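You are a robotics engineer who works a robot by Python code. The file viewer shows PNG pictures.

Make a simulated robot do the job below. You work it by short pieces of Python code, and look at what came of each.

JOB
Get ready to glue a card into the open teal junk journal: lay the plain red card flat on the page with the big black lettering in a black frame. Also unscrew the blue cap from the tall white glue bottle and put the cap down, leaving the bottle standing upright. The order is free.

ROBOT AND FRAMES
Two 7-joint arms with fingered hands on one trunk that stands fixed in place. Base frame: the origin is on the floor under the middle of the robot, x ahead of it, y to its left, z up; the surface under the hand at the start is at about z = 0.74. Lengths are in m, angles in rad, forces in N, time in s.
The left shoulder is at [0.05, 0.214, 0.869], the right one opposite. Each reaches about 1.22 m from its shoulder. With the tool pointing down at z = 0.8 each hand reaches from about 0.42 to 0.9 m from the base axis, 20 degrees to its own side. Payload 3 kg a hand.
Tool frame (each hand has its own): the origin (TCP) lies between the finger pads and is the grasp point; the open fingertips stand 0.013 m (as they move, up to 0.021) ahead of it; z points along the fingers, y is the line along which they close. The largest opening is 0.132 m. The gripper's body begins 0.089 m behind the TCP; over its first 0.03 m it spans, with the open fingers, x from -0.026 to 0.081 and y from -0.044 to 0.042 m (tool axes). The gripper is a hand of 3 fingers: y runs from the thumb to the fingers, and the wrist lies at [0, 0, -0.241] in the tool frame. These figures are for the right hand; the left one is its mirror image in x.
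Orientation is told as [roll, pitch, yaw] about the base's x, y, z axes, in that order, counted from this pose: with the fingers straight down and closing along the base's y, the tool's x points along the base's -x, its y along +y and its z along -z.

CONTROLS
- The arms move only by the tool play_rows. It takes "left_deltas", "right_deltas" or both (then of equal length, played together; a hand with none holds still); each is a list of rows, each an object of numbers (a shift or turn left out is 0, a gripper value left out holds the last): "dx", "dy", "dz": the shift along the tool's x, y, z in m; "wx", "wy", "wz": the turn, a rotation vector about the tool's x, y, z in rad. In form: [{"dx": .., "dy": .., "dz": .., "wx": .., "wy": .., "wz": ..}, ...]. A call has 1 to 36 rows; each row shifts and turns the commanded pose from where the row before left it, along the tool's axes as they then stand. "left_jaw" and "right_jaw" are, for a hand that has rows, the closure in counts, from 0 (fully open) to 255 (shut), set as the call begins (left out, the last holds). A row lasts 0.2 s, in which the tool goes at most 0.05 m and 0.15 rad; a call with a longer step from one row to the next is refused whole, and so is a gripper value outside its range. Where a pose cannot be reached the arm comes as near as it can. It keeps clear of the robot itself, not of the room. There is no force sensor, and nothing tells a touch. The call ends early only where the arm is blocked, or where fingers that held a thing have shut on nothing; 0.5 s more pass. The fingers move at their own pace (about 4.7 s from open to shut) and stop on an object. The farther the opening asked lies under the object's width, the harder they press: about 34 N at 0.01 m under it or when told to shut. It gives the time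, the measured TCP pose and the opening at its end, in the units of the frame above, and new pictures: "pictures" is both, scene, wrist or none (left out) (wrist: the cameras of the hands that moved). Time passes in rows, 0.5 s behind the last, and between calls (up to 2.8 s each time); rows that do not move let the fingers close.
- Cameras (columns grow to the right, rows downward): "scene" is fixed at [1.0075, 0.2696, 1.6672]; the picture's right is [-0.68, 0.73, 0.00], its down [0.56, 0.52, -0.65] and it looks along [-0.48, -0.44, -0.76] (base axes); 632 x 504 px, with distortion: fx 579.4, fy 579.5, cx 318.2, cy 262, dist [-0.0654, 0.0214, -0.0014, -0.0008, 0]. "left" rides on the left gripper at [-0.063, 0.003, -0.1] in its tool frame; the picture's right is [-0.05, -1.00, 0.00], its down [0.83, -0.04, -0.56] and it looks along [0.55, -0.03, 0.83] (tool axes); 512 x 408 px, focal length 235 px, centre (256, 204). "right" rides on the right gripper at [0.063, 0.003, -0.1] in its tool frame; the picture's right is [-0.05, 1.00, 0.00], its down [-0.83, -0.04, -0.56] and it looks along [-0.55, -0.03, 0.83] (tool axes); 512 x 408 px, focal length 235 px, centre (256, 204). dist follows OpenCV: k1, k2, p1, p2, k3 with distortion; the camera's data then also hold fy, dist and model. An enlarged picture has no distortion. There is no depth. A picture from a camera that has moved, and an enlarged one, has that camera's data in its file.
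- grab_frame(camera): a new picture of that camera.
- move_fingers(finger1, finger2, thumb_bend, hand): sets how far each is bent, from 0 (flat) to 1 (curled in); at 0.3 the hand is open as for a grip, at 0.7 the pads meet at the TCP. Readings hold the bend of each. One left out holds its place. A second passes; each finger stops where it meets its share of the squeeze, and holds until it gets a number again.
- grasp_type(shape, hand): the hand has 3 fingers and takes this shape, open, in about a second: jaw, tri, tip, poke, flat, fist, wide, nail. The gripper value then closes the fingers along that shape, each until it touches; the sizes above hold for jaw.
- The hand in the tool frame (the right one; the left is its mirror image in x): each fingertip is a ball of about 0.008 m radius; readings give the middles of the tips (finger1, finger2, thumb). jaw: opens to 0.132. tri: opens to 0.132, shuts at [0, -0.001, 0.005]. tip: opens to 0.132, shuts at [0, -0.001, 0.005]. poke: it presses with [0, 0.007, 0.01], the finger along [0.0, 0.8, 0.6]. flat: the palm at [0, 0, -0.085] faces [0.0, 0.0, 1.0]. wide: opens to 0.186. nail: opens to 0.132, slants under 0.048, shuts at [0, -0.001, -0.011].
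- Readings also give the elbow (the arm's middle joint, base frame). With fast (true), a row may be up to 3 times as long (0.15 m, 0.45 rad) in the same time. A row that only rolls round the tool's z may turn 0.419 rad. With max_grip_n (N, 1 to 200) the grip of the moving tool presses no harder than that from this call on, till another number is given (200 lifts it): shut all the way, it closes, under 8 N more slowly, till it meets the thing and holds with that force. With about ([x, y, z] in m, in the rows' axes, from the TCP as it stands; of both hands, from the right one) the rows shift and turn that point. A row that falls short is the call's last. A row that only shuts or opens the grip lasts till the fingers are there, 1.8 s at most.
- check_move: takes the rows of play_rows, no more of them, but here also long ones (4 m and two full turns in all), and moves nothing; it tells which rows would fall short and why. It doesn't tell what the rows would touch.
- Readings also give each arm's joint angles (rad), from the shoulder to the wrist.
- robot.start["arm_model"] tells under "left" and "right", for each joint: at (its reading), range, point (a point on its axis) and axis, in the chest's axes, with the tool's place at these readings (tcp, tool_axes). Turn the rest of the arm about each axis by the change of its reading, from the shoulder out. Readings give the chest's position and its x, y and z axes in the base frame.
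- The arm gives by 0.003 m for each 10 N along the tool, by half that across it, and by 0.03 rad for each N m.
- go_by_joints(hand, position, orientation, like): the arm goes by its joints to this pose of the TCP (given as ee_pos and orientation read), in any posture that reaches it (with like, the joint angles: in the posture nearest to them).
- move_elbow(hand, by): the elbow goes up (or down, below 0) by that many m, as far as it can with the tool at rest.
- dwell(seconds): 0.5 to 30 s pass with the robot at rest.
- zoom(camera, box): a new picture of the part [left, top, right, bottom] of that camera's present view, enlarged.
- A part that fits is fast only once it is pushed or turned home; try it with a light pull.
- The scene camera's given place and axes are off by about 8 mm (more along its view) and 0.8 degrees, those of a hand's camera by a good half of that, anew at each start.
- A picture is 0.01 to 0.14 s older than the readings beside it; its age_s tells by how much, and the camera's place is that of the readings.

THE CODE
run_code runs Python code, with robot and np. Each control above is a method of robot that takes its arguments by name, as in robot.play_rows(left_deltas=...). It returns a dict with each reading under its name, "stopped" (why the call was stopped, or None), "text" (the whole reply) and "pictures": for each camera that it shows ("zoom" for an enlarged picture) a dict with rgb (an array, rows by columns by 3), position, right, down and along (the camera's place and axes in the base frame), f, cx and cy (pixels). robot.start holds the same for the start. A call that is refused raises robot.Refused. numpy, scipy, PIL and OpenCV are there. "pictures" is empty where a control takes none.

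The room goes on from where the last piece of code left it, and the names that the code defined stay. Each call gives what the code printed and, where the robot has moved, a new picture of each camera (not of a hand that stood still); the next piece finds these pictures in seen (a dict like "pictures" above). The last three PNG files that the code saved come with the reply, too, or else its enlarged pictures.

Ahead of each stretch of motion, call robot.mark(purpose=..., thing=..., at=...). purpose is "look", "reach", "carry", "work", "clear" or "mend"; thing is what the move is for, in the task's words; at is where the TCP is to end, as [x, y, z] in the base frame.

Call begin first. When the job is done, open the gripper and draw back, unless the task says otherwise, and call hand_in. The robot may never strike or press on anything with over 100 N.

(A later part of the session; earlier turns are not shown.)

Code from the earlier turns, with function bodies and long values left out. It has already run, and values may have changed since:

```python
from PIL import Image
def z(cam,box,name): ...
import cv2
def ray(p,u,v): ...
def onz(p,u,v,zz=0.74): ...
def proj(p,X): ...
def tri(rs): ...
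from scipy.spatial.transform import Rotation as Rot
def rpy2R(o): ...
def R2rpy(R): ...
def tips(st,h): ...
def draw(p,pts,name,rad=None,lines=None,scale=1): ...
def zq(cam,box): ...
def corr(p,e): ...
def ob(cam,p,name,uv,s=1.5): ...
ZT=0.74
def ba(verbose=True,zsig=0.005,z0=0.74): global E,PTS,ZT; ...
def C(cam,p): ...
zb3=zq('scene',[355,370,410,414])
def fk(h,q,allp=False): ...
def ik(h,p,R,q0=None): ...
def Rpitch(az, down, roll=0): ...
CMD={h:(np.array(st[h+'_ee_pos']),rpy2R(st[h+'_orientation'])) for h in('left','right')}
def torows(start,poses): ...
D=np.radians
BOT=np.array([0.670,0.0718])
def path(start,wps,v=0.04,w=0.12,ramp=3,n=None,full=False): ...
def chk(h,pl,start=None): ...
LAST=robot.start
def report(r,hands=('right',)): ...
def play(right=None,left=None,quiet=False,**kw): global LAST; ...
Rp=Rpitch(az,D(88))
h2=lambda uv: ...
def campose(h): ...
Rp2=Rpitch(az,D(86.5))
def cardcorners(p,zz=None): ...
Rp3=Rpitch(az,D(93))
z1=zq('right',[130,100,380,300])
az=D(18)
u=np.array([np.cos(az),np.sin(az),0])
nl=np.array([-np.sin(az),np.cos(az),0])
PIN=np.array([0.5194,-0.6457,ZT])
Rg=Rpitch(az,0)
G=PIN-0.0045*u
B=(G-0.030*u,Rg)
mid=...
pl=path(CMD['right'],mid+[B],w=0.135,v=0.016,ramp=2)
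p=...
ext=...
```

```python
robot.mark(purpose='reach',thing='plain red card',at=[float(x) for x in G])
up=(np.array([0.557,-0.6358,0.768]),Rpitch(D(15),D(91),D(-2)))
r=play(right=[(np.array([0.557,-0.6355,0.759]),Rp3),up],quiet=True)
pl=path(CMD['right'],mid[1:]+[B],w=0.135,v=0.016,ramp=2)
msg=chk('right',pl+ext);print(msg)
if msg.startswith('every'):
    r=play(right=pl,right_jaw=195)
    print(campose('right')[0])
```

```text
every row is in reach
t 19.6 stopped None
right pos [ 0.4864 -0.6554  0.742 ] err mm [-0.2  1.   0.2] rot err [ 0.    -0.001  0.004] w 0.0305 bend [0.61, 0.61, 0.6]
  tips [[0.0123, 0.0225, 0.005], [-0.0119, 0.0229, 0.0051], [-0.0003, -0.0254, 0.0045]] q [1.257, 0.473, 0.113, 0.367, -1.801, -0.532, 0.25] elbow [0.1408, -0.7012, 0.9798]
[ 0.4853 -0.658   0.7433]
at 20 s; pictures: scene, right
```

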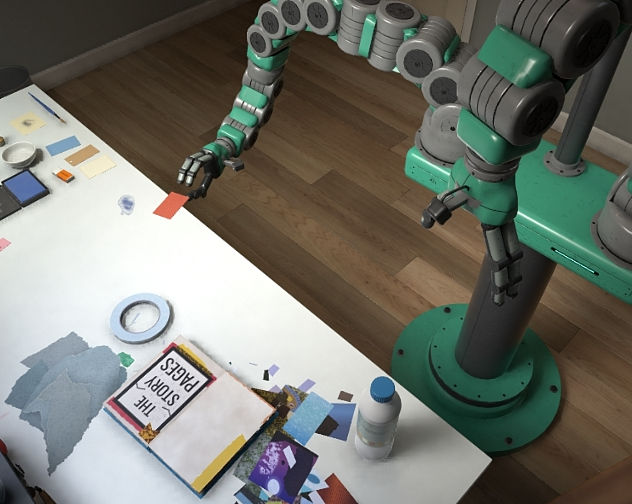

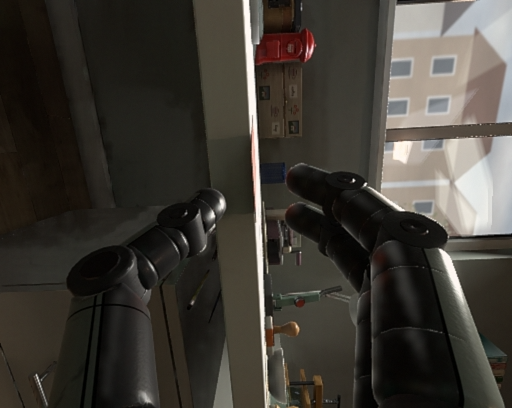

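```python
z1=zq('right',[180,100,340,228]);z2=zq('scene',[135,150,240,234])
cpts=[np.array([0.5046,-0.6295,ZT]),np.array([0.5046,-0.6295,ZT])+0.08*u];cpts+=[cpts[1]-0.05*nl,cpts[0]-0.05*nl,cpts[0]]
draw(C('right',z1),list(tips(LAST,'right'))+[PIN],'a.png',lines=[cpts],scale=2)
draw(C('scene',z2),list(tips(LAST,'right'))+[PIN],'b.png',lines=[cpts],scale=2)
```

```text
at 20 s; pictures: a.png, b.png
```

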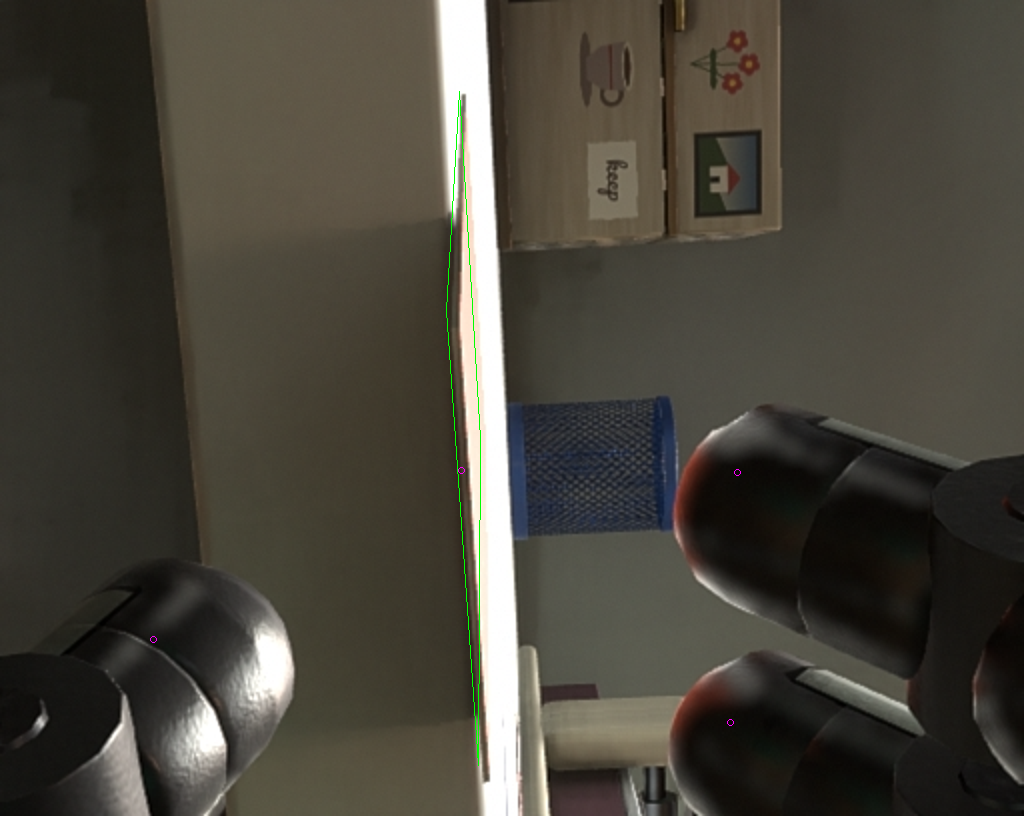

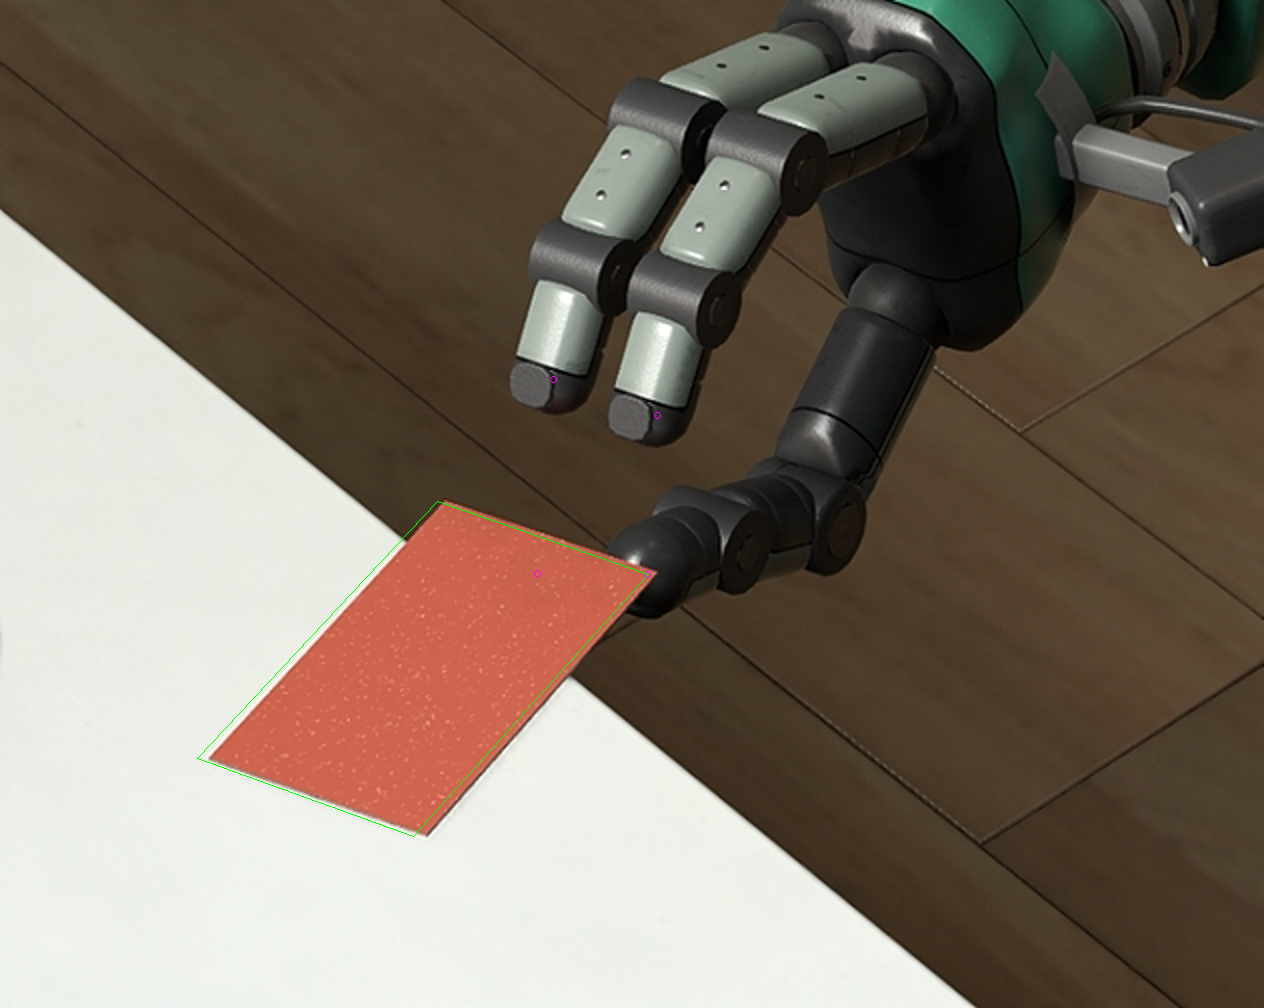

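```python
G2=G+0.001*u+np.array([0,0.0005,0.0015])
robot.mark(purpose='reach',thing='plain red card',at=[float(x) for x in G2])
r=play(right=path(CMD['right'],[(G2,Rg)],v=0.012,ramp=2))
r=play(right=[(G2,Rg)]*3,right_jaw=255,max_grip_n=10)
z1=zq('right',[180,100,340,260]);z2=zq('scene',[135,150,240,234])
draw(C('right',z1),[],'a.png',scale=1);draw(C('scene',z2),[],'b.png',lines=[cpts])
```

```text
t 20.9 stopped None
right pos [ 0.5151 -0.6471  0.7419] err mm [-1.  -0.8 -1.4] rot err [-0.001 -0.001  0.002] w 0.0305 bend [0.61, 0.61, 0.6]
  tips [[0.0123, 0.0225, 0.005], [-0.0119, 0.0229, 0.0051], [-0.0003, -0.0254, 0.0045]] q [1.208, 0.471, 0.11, 0.372, -1.744, -0.527, 0.239] elbow [0.171, -0.698, 0.9804]
t 22.7 stopped None
right pos [ 0.5153 -0.6469  0.7418] err mm [-0.8 -0.6 -1.5] rot err [-0.001 -0.001  0.002] w 0.0 bend [0.71, 0.71, 0.7]
  tips [[0.0119, 0.0058, 0.0057], [-0.0128, 0.0061, 0.0043], [0.0001, -0.0075, 0.0031]] q [1.208, 0.471, 0.11, 0.372, -1.744, -0.527, 0.239] elbow [0.171, -0.698, 0.9804]
at 23 s; pictures: scene, right, a.png, b.png
```

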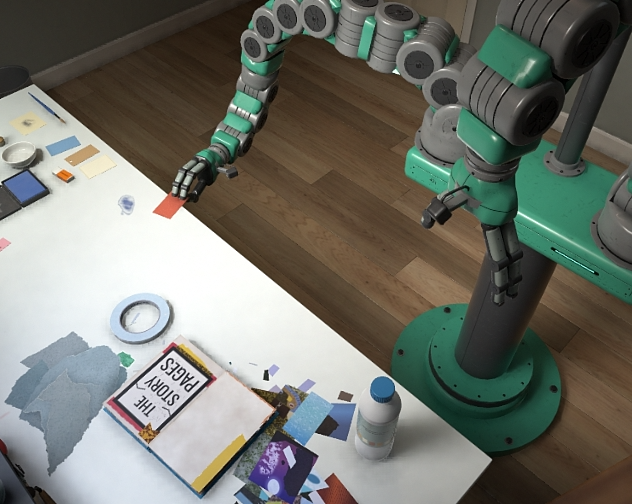

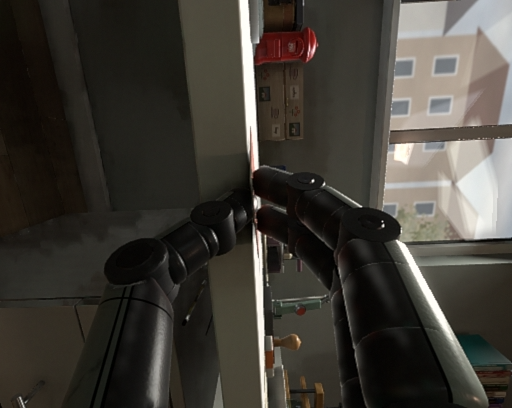

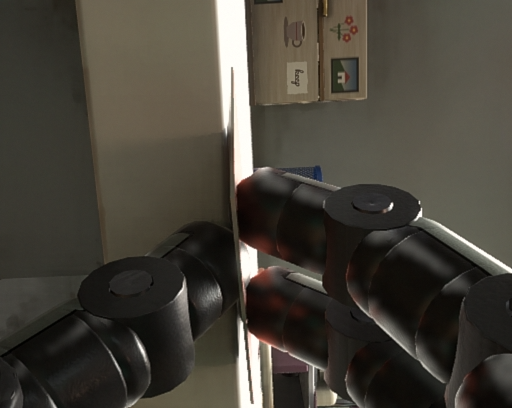

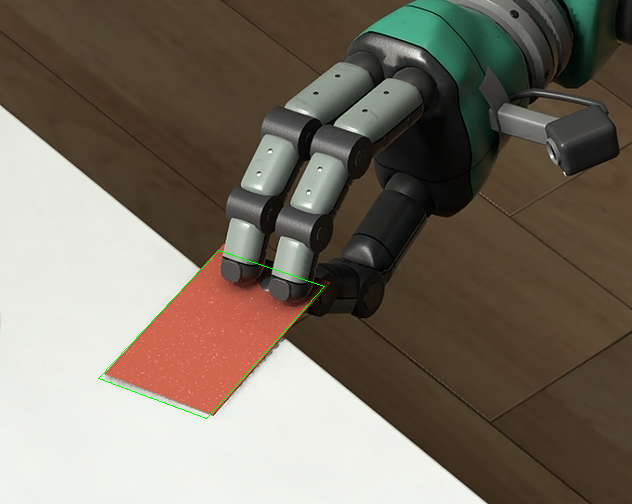

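```python
robot.mark(purpose='carry',thing='plain red card',at=[0.825,-0.257,0.80])
pl=path(CMD['right'],[(G2+[0,0.002,0.035],Rg),([0.535,-0.625,0.825],Rpitch(D(17),D(4)))],v=0.02,ramp=3)
print(chk('right',pl))
r=play(right=pl)
z1=zq('right',[160,90,340,260]);z2=zq('scene',[135,120,240,204])
draw(C('right',z1),[],'a.png',scale=2);draw(C('scene',z2),[],'b.png')
```

```text
every row is in reach
t 24.4 stopped None
right pos [ 0.5355 -0.6248  0.8245] err mm [ 0.5  0.2 -0.5] rot err [ 0.003 -0.005  0.001] w 0.0 bend [0.71, 0.71, 0.7]
  tips [[0.0119, 0.0058, 0.0057], [-0.0118, 0.006, 0.0052], [0.0001, -0.0075, 0.0031]] q [1.182, 0.382, 0.106, 0.438, -1.71, -0.482, 0.248] elbow [0.1807, -0.6738, 1.0781]
at 24 s; pictures: scene, right, a.png, b.png
```

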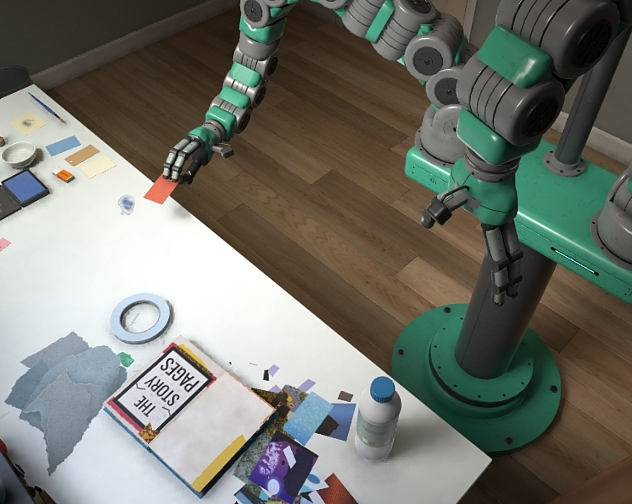

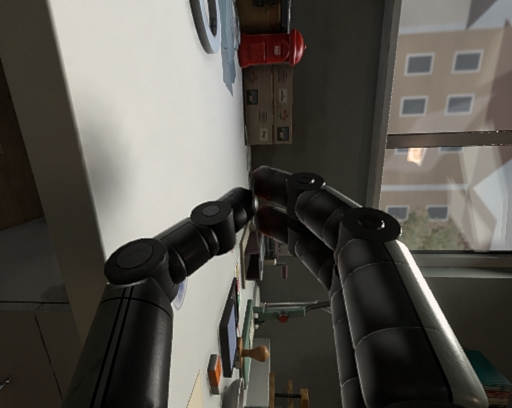

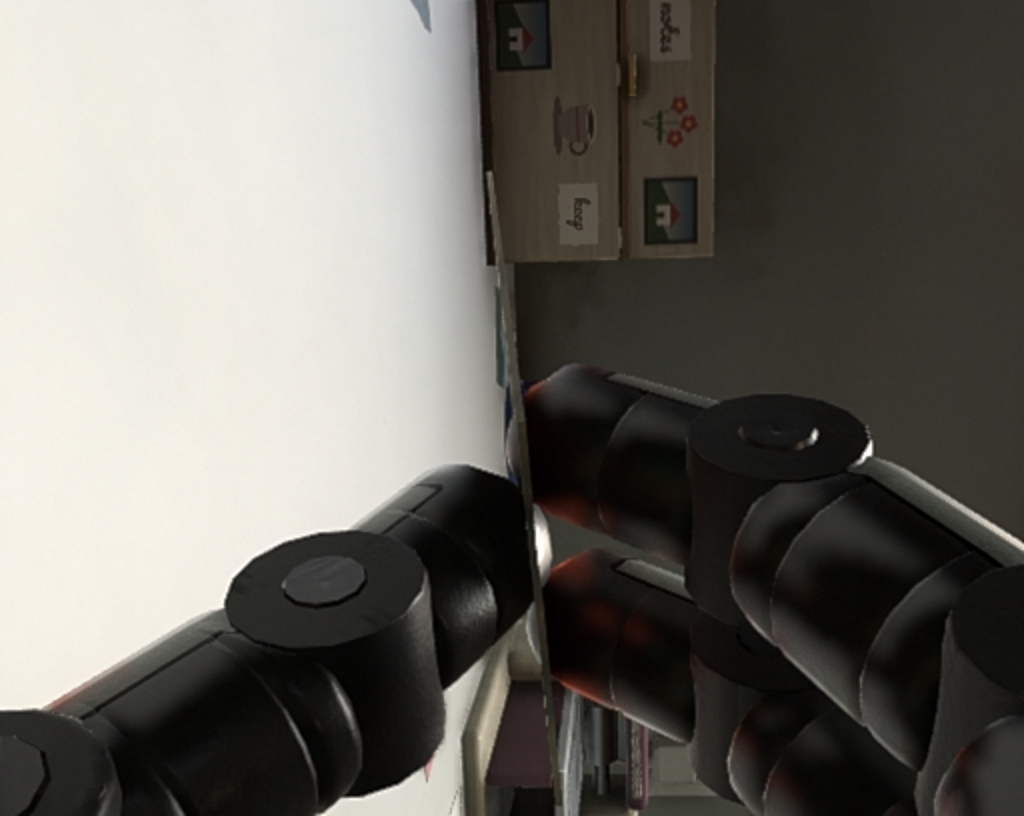

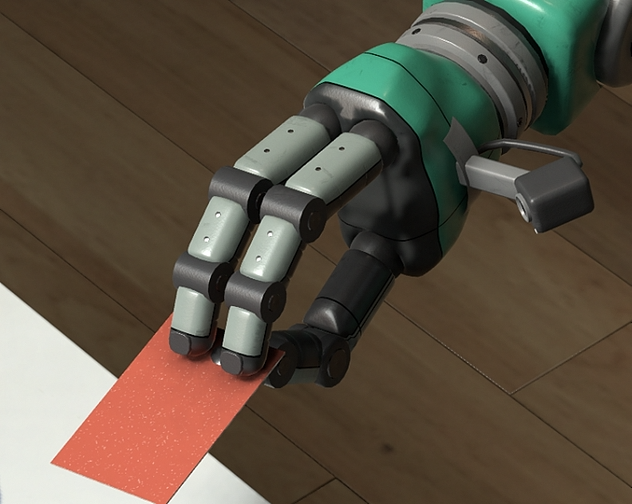

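```python
def toolcam(h):
    s0=C(h,robot.start['pictures'][h]);R_0=rpy2R(robot.start[h+'_orientation']);q=dict(s0)
    raw=robot.start['pictures'][h]
    q['position']=np.array([0.063 if h=='right' else -0.063,0.003,-0.1])+R_0.T@(s0['position']-raw['position'])
    for k in('right','down','along'):q[k]=R_0.T@s0[k]
    return q
tc=toolcam('right')
for n,uv in [('open distal',(178,213)),('open mid',(100,264)),('shut distal',(210,211)),('shut mid',(129,253)),('f open distal',(346,178)),('f open mid',(424,229))]:
    o,d=ray(tc,*uv);xx=0.023 if n[0]=='f' else 0.011;print(n,o+d*(xx-o[0])/d[0])
azp=D(4.7);up_=np.array([np.cos(azp),np.sin(azp),0]);Rroll=Rot.from_rotvec(-D(4)*up_).as_matrix()
Rpl=Rroll@Rpitch(azp,D(33))
PC=np.array([0.851,-0.257,0.761])
far=PC+0.052*up_
TP=far-Rpl@np.array([-0.002,-0.003,0.073]);print(TP)
pl=path(CMD['right'],[([0.62,-0.47,0.858],Rpitch(D(13),D(14))),([0.775,-0.295,0.85],Rpitch(D(7),D(28))),(TP+[0,0,0.014],Rpl)],v=0.03,ramp=4)
ext=[(TP,Rpl),(TP-0.04*up_+[0,0,-0.005],Rroll@Rpitch(azp,D(52))),(np.array([0.72,-0.18,0.93]),Rpitch(azp,D(90)))]
msg=chk('right',pl+ext);print(len(pl),msg)
if msg.startswith('every'):
    robot.mark(purpose='carry',thing='plain red card',at=[float(x) for x in TP])
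    r=play(right=pl)
    z1=zq('right',[130,60,350,250]);z2=zq('scene',[95,320,235,445])
    draw(C('right',z1),[far],'a.png',scale=2);draw(C('scene',z2),[far,PC],'b.png')
```

```text
open distal [ 0.011  -0.0317 -0.0174]
open mid [ 0.011  -0.0501 -0.0443]
shut distal [ 0.011  -0.0182 -0.017 ]
shut mid [ 0.011  -0.0425 -0.0398]
f open distal [ 0.023   0.0367 -0.0159]
f open mid [ 0.023   0.0482 -0.0472]
[ 0.843  -0.2527  0.803 ]
20 every row is in reach
t 28.9 stopped None
right pos [ 0.843  -0.253   0.8161] err mm [-0.  -0.3 -0.9] rot err [0.004 0.001 0.002] w 0.0 bend [0.71, 0.71, 0.7]
  tips [[0.0119, 0.0058, 0.0057], [-0.0118, 0.006, 0.0052], [0.0001, -0.0075, 0.0031]] q [-0.047, 0.281, 0.213, 0.464, -0.204, -0.182, -0.314] elbow [0.4765, -0.2945, 1.1869]
at 29 s; pictures: scene, right, a.png, b.png
```

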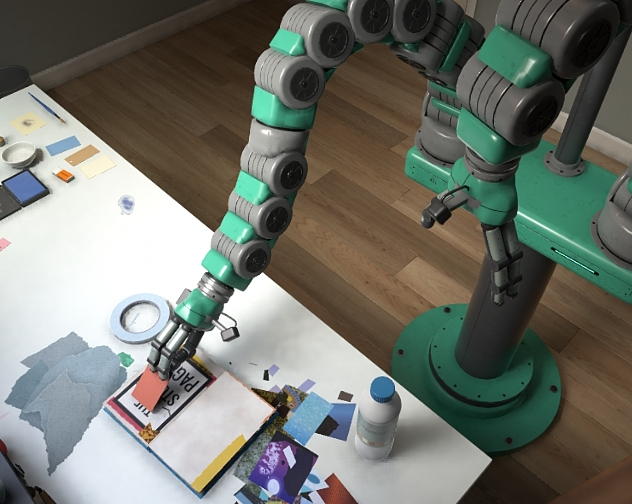

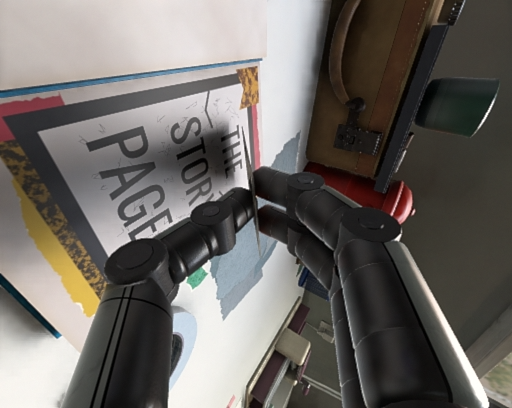

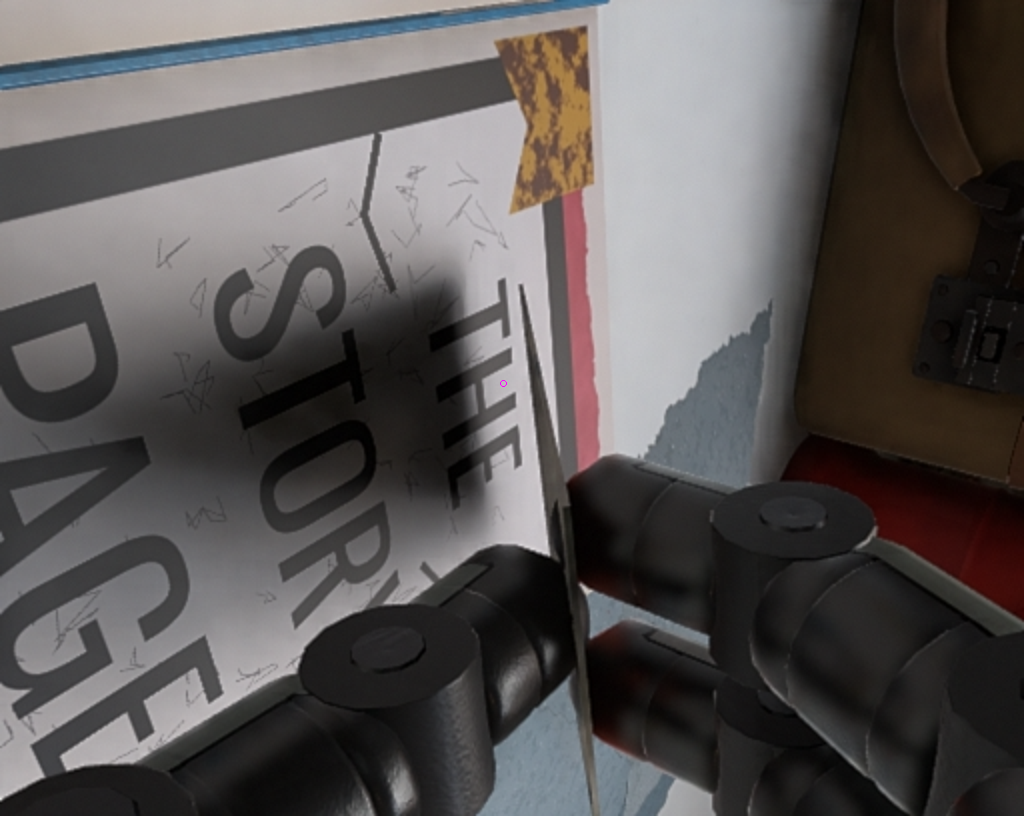

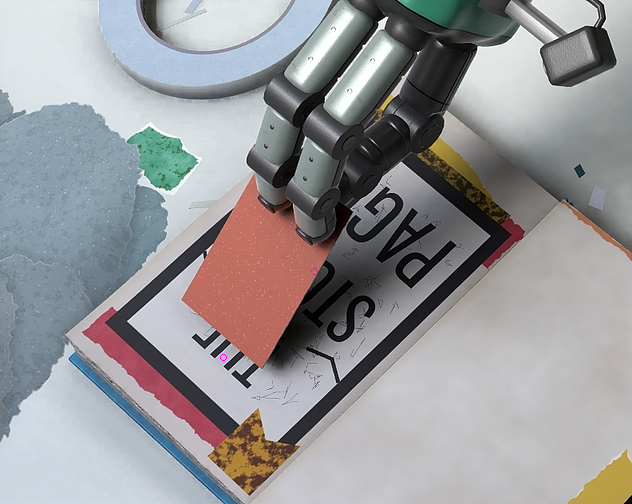

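```python
a=C('right',z1);b=C('scene',z2)
for n,ua,ub in [('card far left',(521,284),(262,368)),('card near left',(563,506),(350,209)),('flag tip',(510,214),(259,407)),('chevron',(365,214),(334,359)),('chev end',(392,291),(306,346)),('T',(502,279),(250,387))]:
    print(n,tri([ray(a,*h2(ua)),ray(b,*ub)]))
print(campose('right')[0])
print(onz(b,182,300,0.774))
```

```text
card far left (array([ 0.8956, -0.2316,  0.7698]), [np.float64(0.0002291914592733236), np.float64(0.0002291914592733227)])
card near left (array([ 0.8338, -0.2347,  0.8199]), [np.float64(0.0005652767051634791), np.float64(0.0005652767051634095)])
flag tip (array([ 0.9058, -0.2234,  0.76  ]), [np.float64(0.0001586364909782674), np.float64(0.00015863649097817126)])
chevron (array([ 0.8704, -0.2186,  0.7594]), [np.float64(0.000558232911784825), np.float64(0.0005582329117849235)])
chev end (array([ 0.8751, -0.2311,  0.7601]), [np.float64(0.00022596366026466407), np.float64(0.000225963660264622)])
T (array([ 0.903 , -0.2337,  0.7603]), [np.float64(0.00031757914078772877), np.float64(0.0003175791407878896)])
[ 0.841  -0.2545  0.8173]
[ 0.9009 -0.2804  0.774 ]
at 29 s; pictures: none, as the robot has not moved
```

```python
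p0,R0c=CMD['right']
piv=np.array([0.8975,-0.2565,0.7717]);pt=R0c.T@(piv-p0);print(pt)
Rpl2=Rroll@Rpitch(azp,D(28))
T2=piv+[0.001,0,-0.0095]-Rpl2@pt;print(T2)
robot.mark(purpose='carry',thing='plain red card',at=[float(x) for x in T2])
r=play(right=path(CMD['right'],[(T2,Rpl2)],v=0.006,ramp=2))
robot.mark(purpose='clear',thing='plain red card',at=[0.80,-0.256,0.80])
r=play(right=[(T2,Rpl2)],right_jaw=198)
z1=zq('right',[90,60,350,290]);z2=zq('scene',[95,320,235,445])
draw(C('right',z1),[],'a.png',scale=2);draw(C('scene',z2),[],'b.png')
```

```text
[-0.0051 -0.009   0.0702]
[ 0.8403 -0.2533  0.8027]
t 29.9 stopped None
right pos [ 0.8391 -0.2535  0.803 ] err mm [-1.2 -0.2  0.3] rot err [0.002 0.002 0.003] w 0.0 bend [0.71, 0.71, 0.7]
  tips [[0.0119, 0.0058, 0.0057], [-0.0118, 0.006, 0.0052], [0.0001, -0.0075, 0.0031]] q [-0.033, 0.298, 0.23, 0.48, -0.284, -0.243, -0.298] elbow [0.4805, -0.3034, 1.1598]
t 31.3 stopped None
right pos [ 0.8392 -0.2535  0.803 ] err mm [-1.1 -0.2  0.3] rot err [0.001 0.001 0.003] w 0.0309 bend [0.61, 0.62, 0.6]
  tips [[0.0122, 0.0233, 0.0047], [-0.0115, 0.0216, 0.0049], [-0.0007, -0.0239, 0.0044]] q [-0.033, 0.298, 0.23, 0.48, -0.286, -0.244, -0.298] elbow [0.4805, -0.3034, 1.1598]
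at 31 s; pictures: scene, right, a.png, b.png
```

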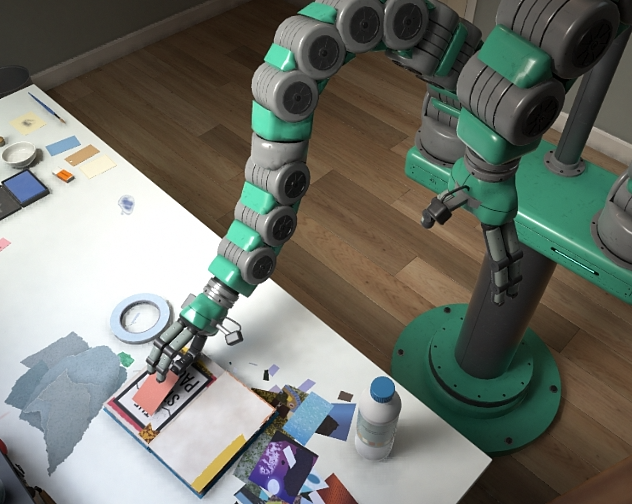

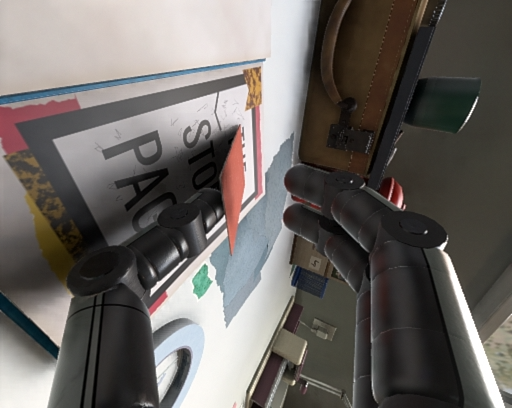

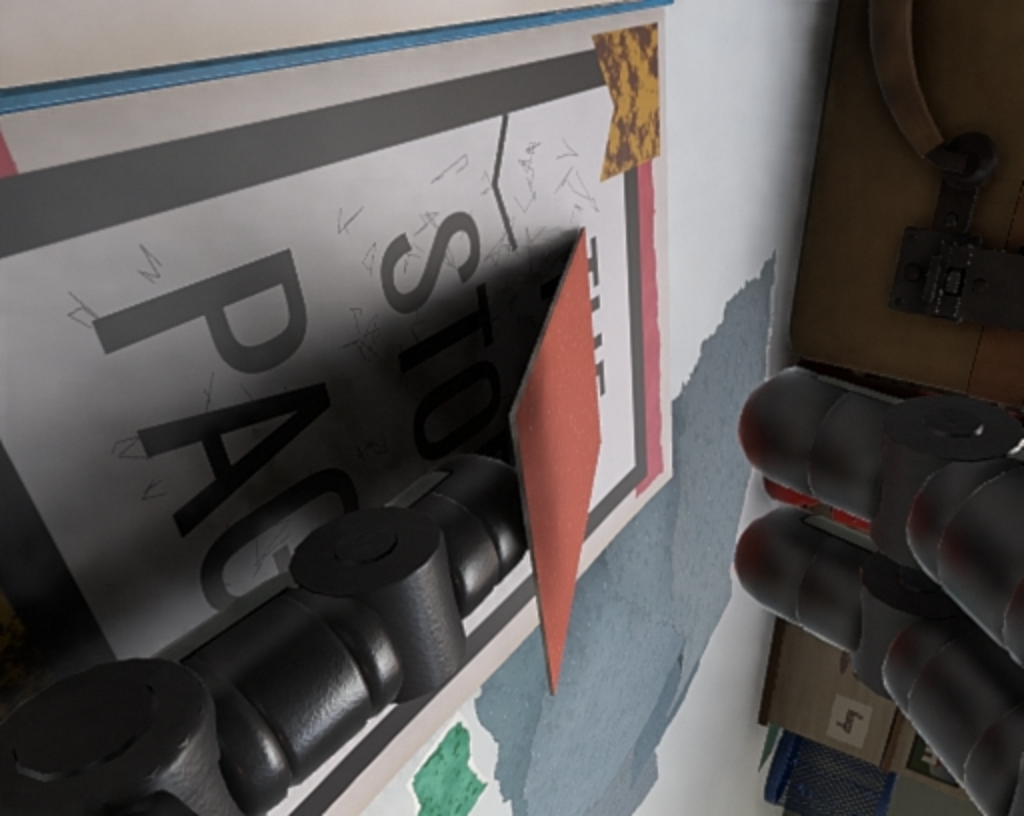

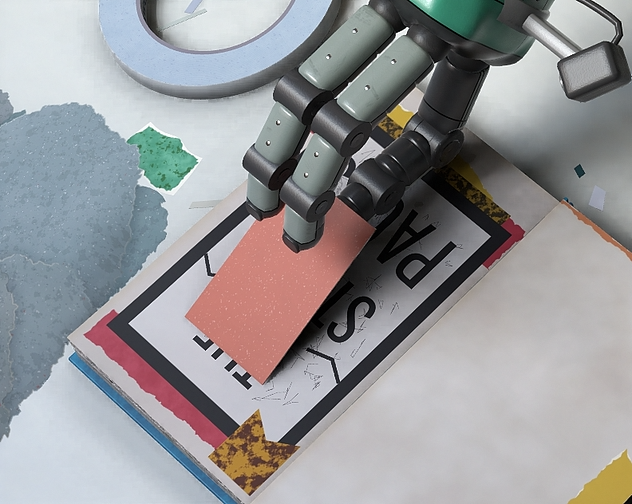

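```python
th=np.array([0,-0.024,0.0044]);tp=CMD['right'][0]+CMD['right'][1]@th;print(tp)
wps=[]
for back,zz,dn in[(0.008,0.7765,38),(0.02,0.775,45),(0.034,0.777,50)]:
    R=Rroll@Rpitch(azp,D(dn));q=tp-back*up_;q[2]=zz;wps.append((q-R@th,R))
pl=path(CMD['right'],wps,v=0.01,w=0.09,ramp=2);print(len(pl),chk('right',pl))
robot.mark(purpose='clear',thing='plain red card',at=[float(x) for x in pl[-1][0]])
r=play(right=pl)
z1=zq('right',[120,60,380,290]);z2=zq('scene',[95,320,235,445])
draw(C('right',z1),[],'a.png',scale=2);draw(C('scene',z2),[],'b.png')
```

```text
[ 0.8331 -0.2556  0.7795]
6 every row is in reach
t 32.9 stopped None
right pos [ 0.8133 -0.2566  0.7956] err mm [-1.3 -0.8 -0.2] rot err [-0.     0.    -0.001] w 0.0314 bend [0.61, 0.61, 0.6]
  tips [[0.0122, 0.0233, 0.0047], [-0.0115, 0.0216, 0.0049], [-0.0007, -0.0239, 0.0044]] q [0.009, 0.276, 0.086, 0.429, 0.017, -0.035, -0.3] elbow [0.4828, -0.2601, 1.217]
at 33 s; pictures: scene, right, a.png, b.png
```

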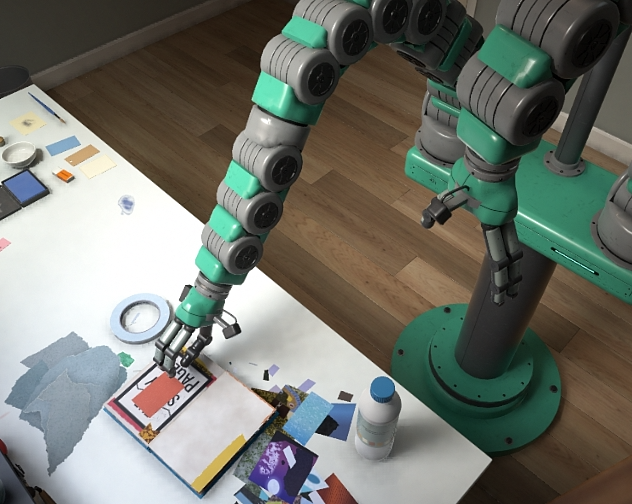

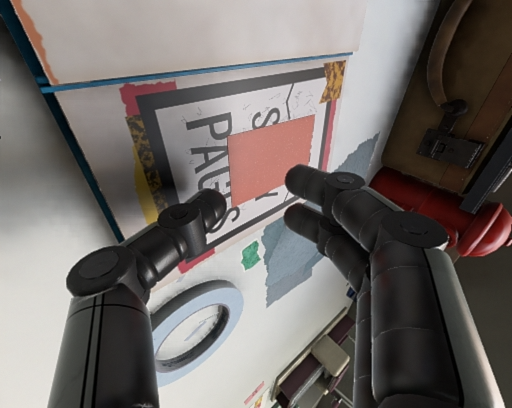

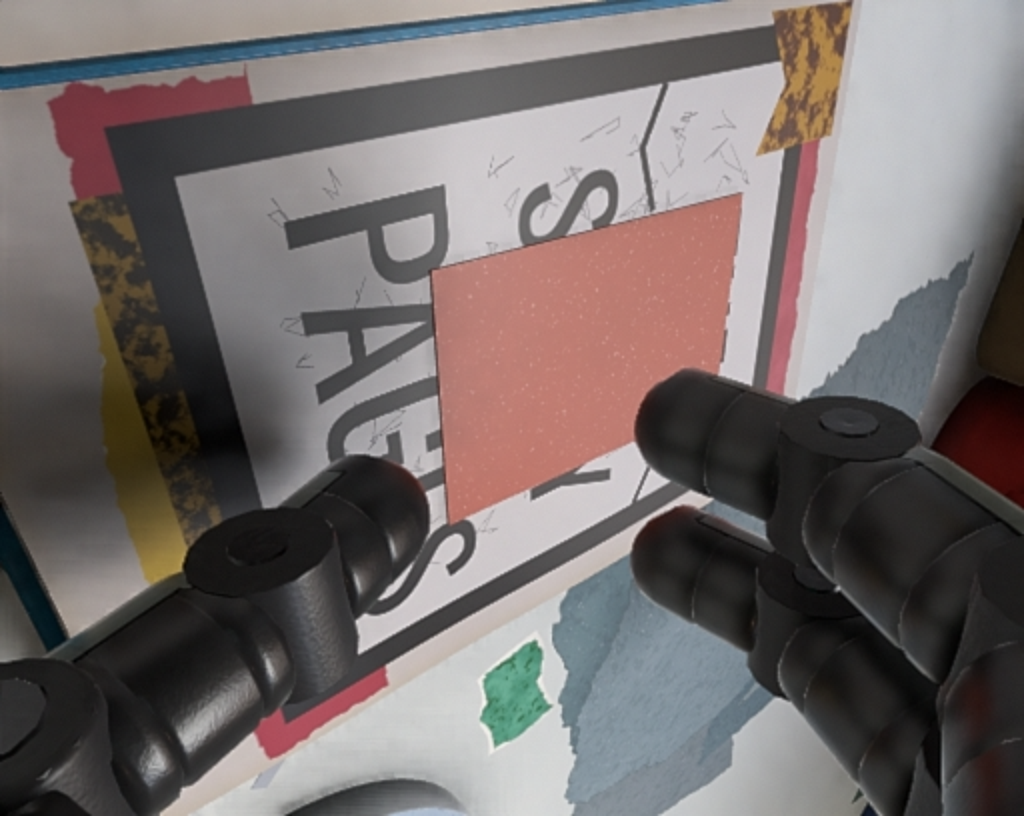

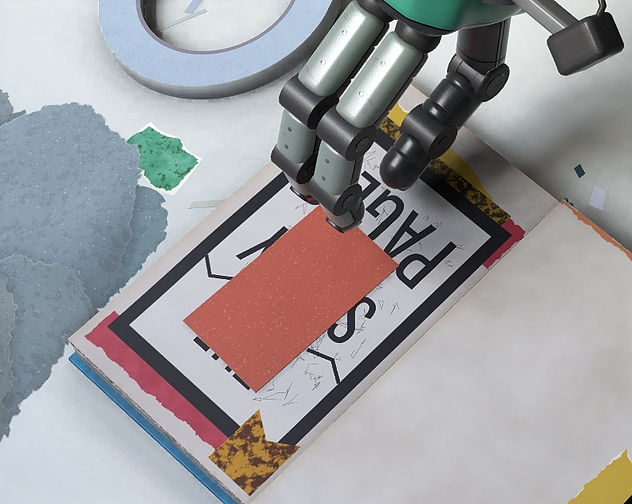

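```python
azl=D(-60);RL=rpy2R([0,-D(84),azl]);GL=np.r_[BOT,0.822]-0.003*RL[:,2]
plL=path(CMD['left'],[([0.565,0.14,0.97],rpy2R([0,-D(40),D(-45)])),(GL-0.10*RL[:,2]+[0,0,0.012],rpy2R([0,-D(80),azl])),(GL-0.05*RL[:,2],RL),(GL,RL)],v=0.018,w=0.1)
Y0=-3.9
def Rz(y): return rpy2R([0,0,y])
plR=path(CMD['right'],[([0.80,-0.255,0.84],Rpitch(azp-D(3),D(64))),([0.775,-0.225,0.92],Rpitch(azp-D(25),D(85))),([0.715,-0.08,1.0],Rz(-2.8)),([0.675,0.05,1.0],Rz(-3.65)),(np.r_[BOT,0.972],Rz(Y0))],v=0.035,w=0.14)
print(len(plL),len(plR))
n=max(len(plL),len(plR));a=plL+[plL[-1]]*(n-len(plL));b=plR+[plR[-1]]*(n-len(plR))
ext=[(np.r_[BOT,0.935],Rz(Y0+k*1.4)) for k in range(5)]
print(robot.check_move(left_deltas=torows(CMD['left'],a+[a[-1]]*5),right_deltas=torows(CMD['right'],b+ext))['text'])
for (p,R),(q,Q) in zip(a,b): print(p,(p-0.24*R[:,2]),q)
```

```text
25 22
every row is in reach
left fingertips at the last pose, as now bent (base frame): [[0.735, 0.106, 0.834], [0.734, 0.108, 0.81], [0.605, 0.033, 0.822]]
right fingertips at the last pose, as now bent (base frame): [[0.649, 0.056, 0.929], [0.647, 0.08, 0.929], [0.694, 0.074, 0.93]]
[0.5283 0.0792 1.0994] [0.523  0.0813 1.3394] [ 0.812  -0.2557  0.8035]
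[0.5301 0.0847 1.0908] [0.5147 0.0916 1.3302] [ 0.8069 -0.2555  0.8189]
[0.5331 0.0928 1.0777] [0.5032 0.1081 1.3154] [ 0.799  -0.2549  0.843 ]
[0.5364 0.1007 1.0643] [0.4928 0.1258 1.2989] [ 0.7926 -0.251   0.8654]
[0.54   0.1083 1.0504] [0.4835 0.1448 1.2808] [ 0.7871 -0.2441  0.8853]
[0.5441 0.1156 1.0359] [0.4755 0.1648 1.2606] [ 0.7812 -0.2347  0.9044]
[0.5486 0.1226 1.0207] [0.4688 0.1856 1.2381] [ 0.7729 -0.2217  0.9243]
[0.5535 0.129  1.005 ] [0.4634 0.2066 1.2134] [ 0.7631 -0.2032  0.9432]
[0.5587 0.1346 0.989 ] [0.4594 0.227  1.187 ] [ 0.7534 -0.1813  0.96  ]
[0.5641 0.1393 0.9727] [0.4564 0.246  1.1588] [ 0.7437 -0.1575  0.9747]
[0.5696 0.1432 0.9563] [0.4545 0.2645 1.1285] [ 0.7341 -0.1325  0.987 ]
[0.5751 0.1467 0.9399] [0.4546 0.2834 1.096 ] [ 0.7247 -0.1072  0.9959]
[0.5807 0.1498 0.9238] [0.4567 0.3014 1.0625] [ 0.7159 -0.0825  1.    ]
[0.5864 0.1526 0.9081] [0.4608 0.3182 1.0281] [ 0.7077 -0.0588  1.    ]
[0.5926 0.1552 0.8924] [0.467  0.3334 0.9929] [ 0.7    -0.0353  1.    ]
[0.5994 0.1575 0.8766] [0.4755 0.3468 0.9566] [ 0.6928 -0.0125  1.    ]
[0.6074 0.1594 0.8609] [0.4863 0.3578 0.9209] [0.6863 0.0091 1.    ]
[0.6174 0.1605 0.8463] [0.499  0.3648 0.8894] [0.6805 0.0291 1.    ]
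[0.6275 0.1512 0.8368] [0.5093 0.3573 0.8702] [0.6758 0.0468 1.    ]
[0.6348 0.1358 0.8317] [0.516  0.3425 0.8596] [0.6724 0.0609 0.9919]
[0.6422 0.1201 0.8281] [0.5228 0.3268 0.8532] [0.6707 0.0684 0.9787]
[0.6509 0.1049 0.8253] [0.5315 0.3117 0.8504] [0.67   0.0718 0.972 ]
[0.6597 0.0897 0.8232] [0.5403 0.2964 0.8482] [0.67   0.0718 0.972 ]
[0.6656 0.0795 0.8224] [0.5462 0.2862 0.8475] [0.67   0.0718 0.972 ]
[0.6685 0.0744 0.8223] [0.5492 0.2811 0.8474] [0.67   0.0718 0.972 ]
at 33 s; pictures: scene
```

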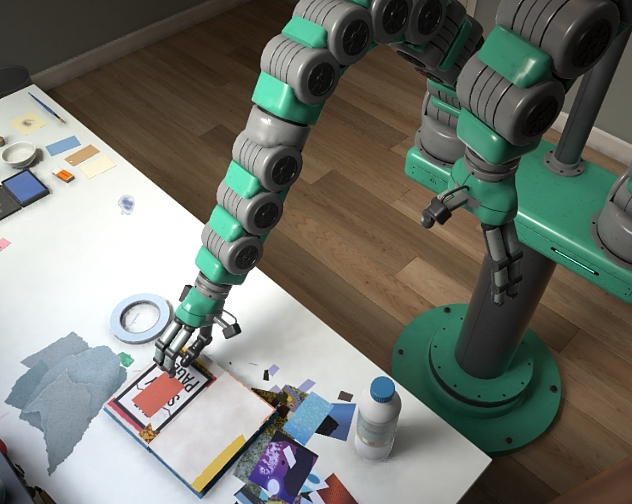

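```python
plR=path(CMD['right'],[([0.80,-0.255,0.84],Rpitch(azp-D(3),D(64))),([0.775,-0.225,0.92],Rpitch(azp-D(25),D(85))),([0.715,-0.08,1.0],Rz(-2.8)),([0.675,0.05,1.0],Rz(-3.65)),(np.r_[BOT,0.972],Rz(Y0))],v=0.035,w=0.14,n=25)
robot.mark(purpose='reach',thing='tall white glue bottle and its blue cap',at=[float(x) for x in GL])
r=play(right=plR,left=plL,left_jaw=65,right_jaw=147)
print(r['text'])
```

```text
t 38.4 stopped None
right pos [0.6699 0.0721 0.9726] err mm [-0.1  0.3  0.6] rot err [-0.002  0.002 -0.001] w 0.0567 bend [0.53, 0.53, 0.52]
  tips [[0.0117, 0.0362, 0.0057], [-0.0125, 0.0359, 0.0051], [-0.0008, -0.0371, 0.0043]] q [-0.175, 0.279, -0.173, 0.175, 0.227, 0.527, 2.768] elbow [0.4481, -0.0302, 1.3152]
left pos [0.6687 0.0739 0.821 ] err mm [ 0.2 -0.5 -1.3] rot err [ 0.    -0.     0.001] w 0.0965 bend [0.4, 0.4, 0.41]
  tips [[-0.0125, 0.0571, 0.0058], [0.0122, 0.0573, 0.0044], [-0.0006, -0.0581, 0.0043]] q [-0.007, 0.347, 0.496, 0.469, 1.117, 0.356, -1.381] elbow [0.4277, 0.4141, 1.0636]
time_s: 38.4
left_ee_pos: [0.6687, 0.0739, 0.821]
left_orientation: [0.003, -1.466, -1.049]
left_gripper_width: 0.0965
left_shape: jaw
left_bend: [0.4, 0.4, 0.41]
left_fingertips: [[-0.0125, 0.0571, 0.0058], [0.0122, 0.0573, 0.0044], [-0.0006, -0.0581, 0.0043]]
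left_joint angles: [-0.007, 0.347, 0.496, 0.469, 1.117, 0.356, -1.381]
left_elbow: [0.4277, 0.4141, 1.0636]
right_ee_pos: [0.6699, 0.0721, 0.9726]
right_orientation: [0.003, 0.0, 2.382]
right_gripper_width: 0.0567
right_shape: jaw
right_bend: [0.53, 0.53, 0.52]
right_fingertips: [[0.0117, 0.0362, 0.0057], [-0.0125, 0.0359, 0.0051], [-0.0008, -0.0371, 0.0043]]
right_joint angles: [-0.175, 0.279, -0.173, 0.175, 0.227, 0.527, 2.768]
right_elbow: [0.4481, -0.0302, 1.3152]
left joints allow a turn about the tool's z of: [1.745, -4.363]
right joints allow a turn about the tool's z of: [0.175, -5.934]
chest position: [0.0003, 0.0008, 0.953]
chest axes: [[1.0, 0.0001, 0.0], [-0.0001, 1.0, 0.0], [0.0, 0.0, 1.0]]
at 38 s; pictures: scene, right, left
```

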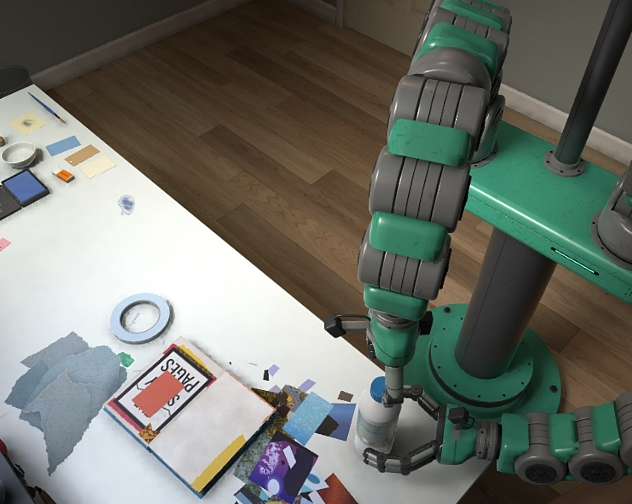

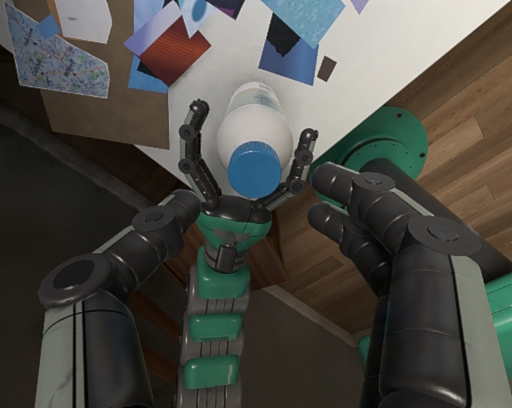

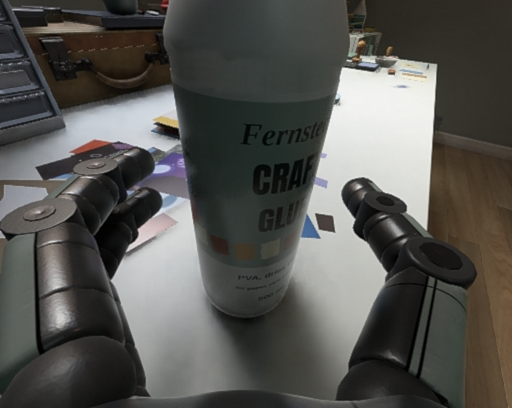

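```python
def circ(c,rad,zz): return [np.array([c[0]+rad*np.cos(a),c[1]+rad*np.sin(a),zz]) for a in np.linspace(0,2*np.pi,49)]
z1=zq('right',[170,70,340,215])
draw(C('right',z1),tips(LAST,'left'),'a.png',scale=2,lines=[circ(BOT,0.0172,0.939),circ(BOT,0.0172,0.923),circ(BOT,0.0315,0.745)])
draw(C('left',seen['left']),tips(LAST,'left'),'b.png',scale=2,lines=[circ(BOT,0.0315,zz) for zz in(0.745,0.82,0.87)])
draw(C('scene',zb3),[],'c.png',lines=[circ(BOT,0.0172,0.939),circ(BOT,0.0172,0.923)])
```

```text
at 38 s; pictures: a.png, b.png, c.png
```

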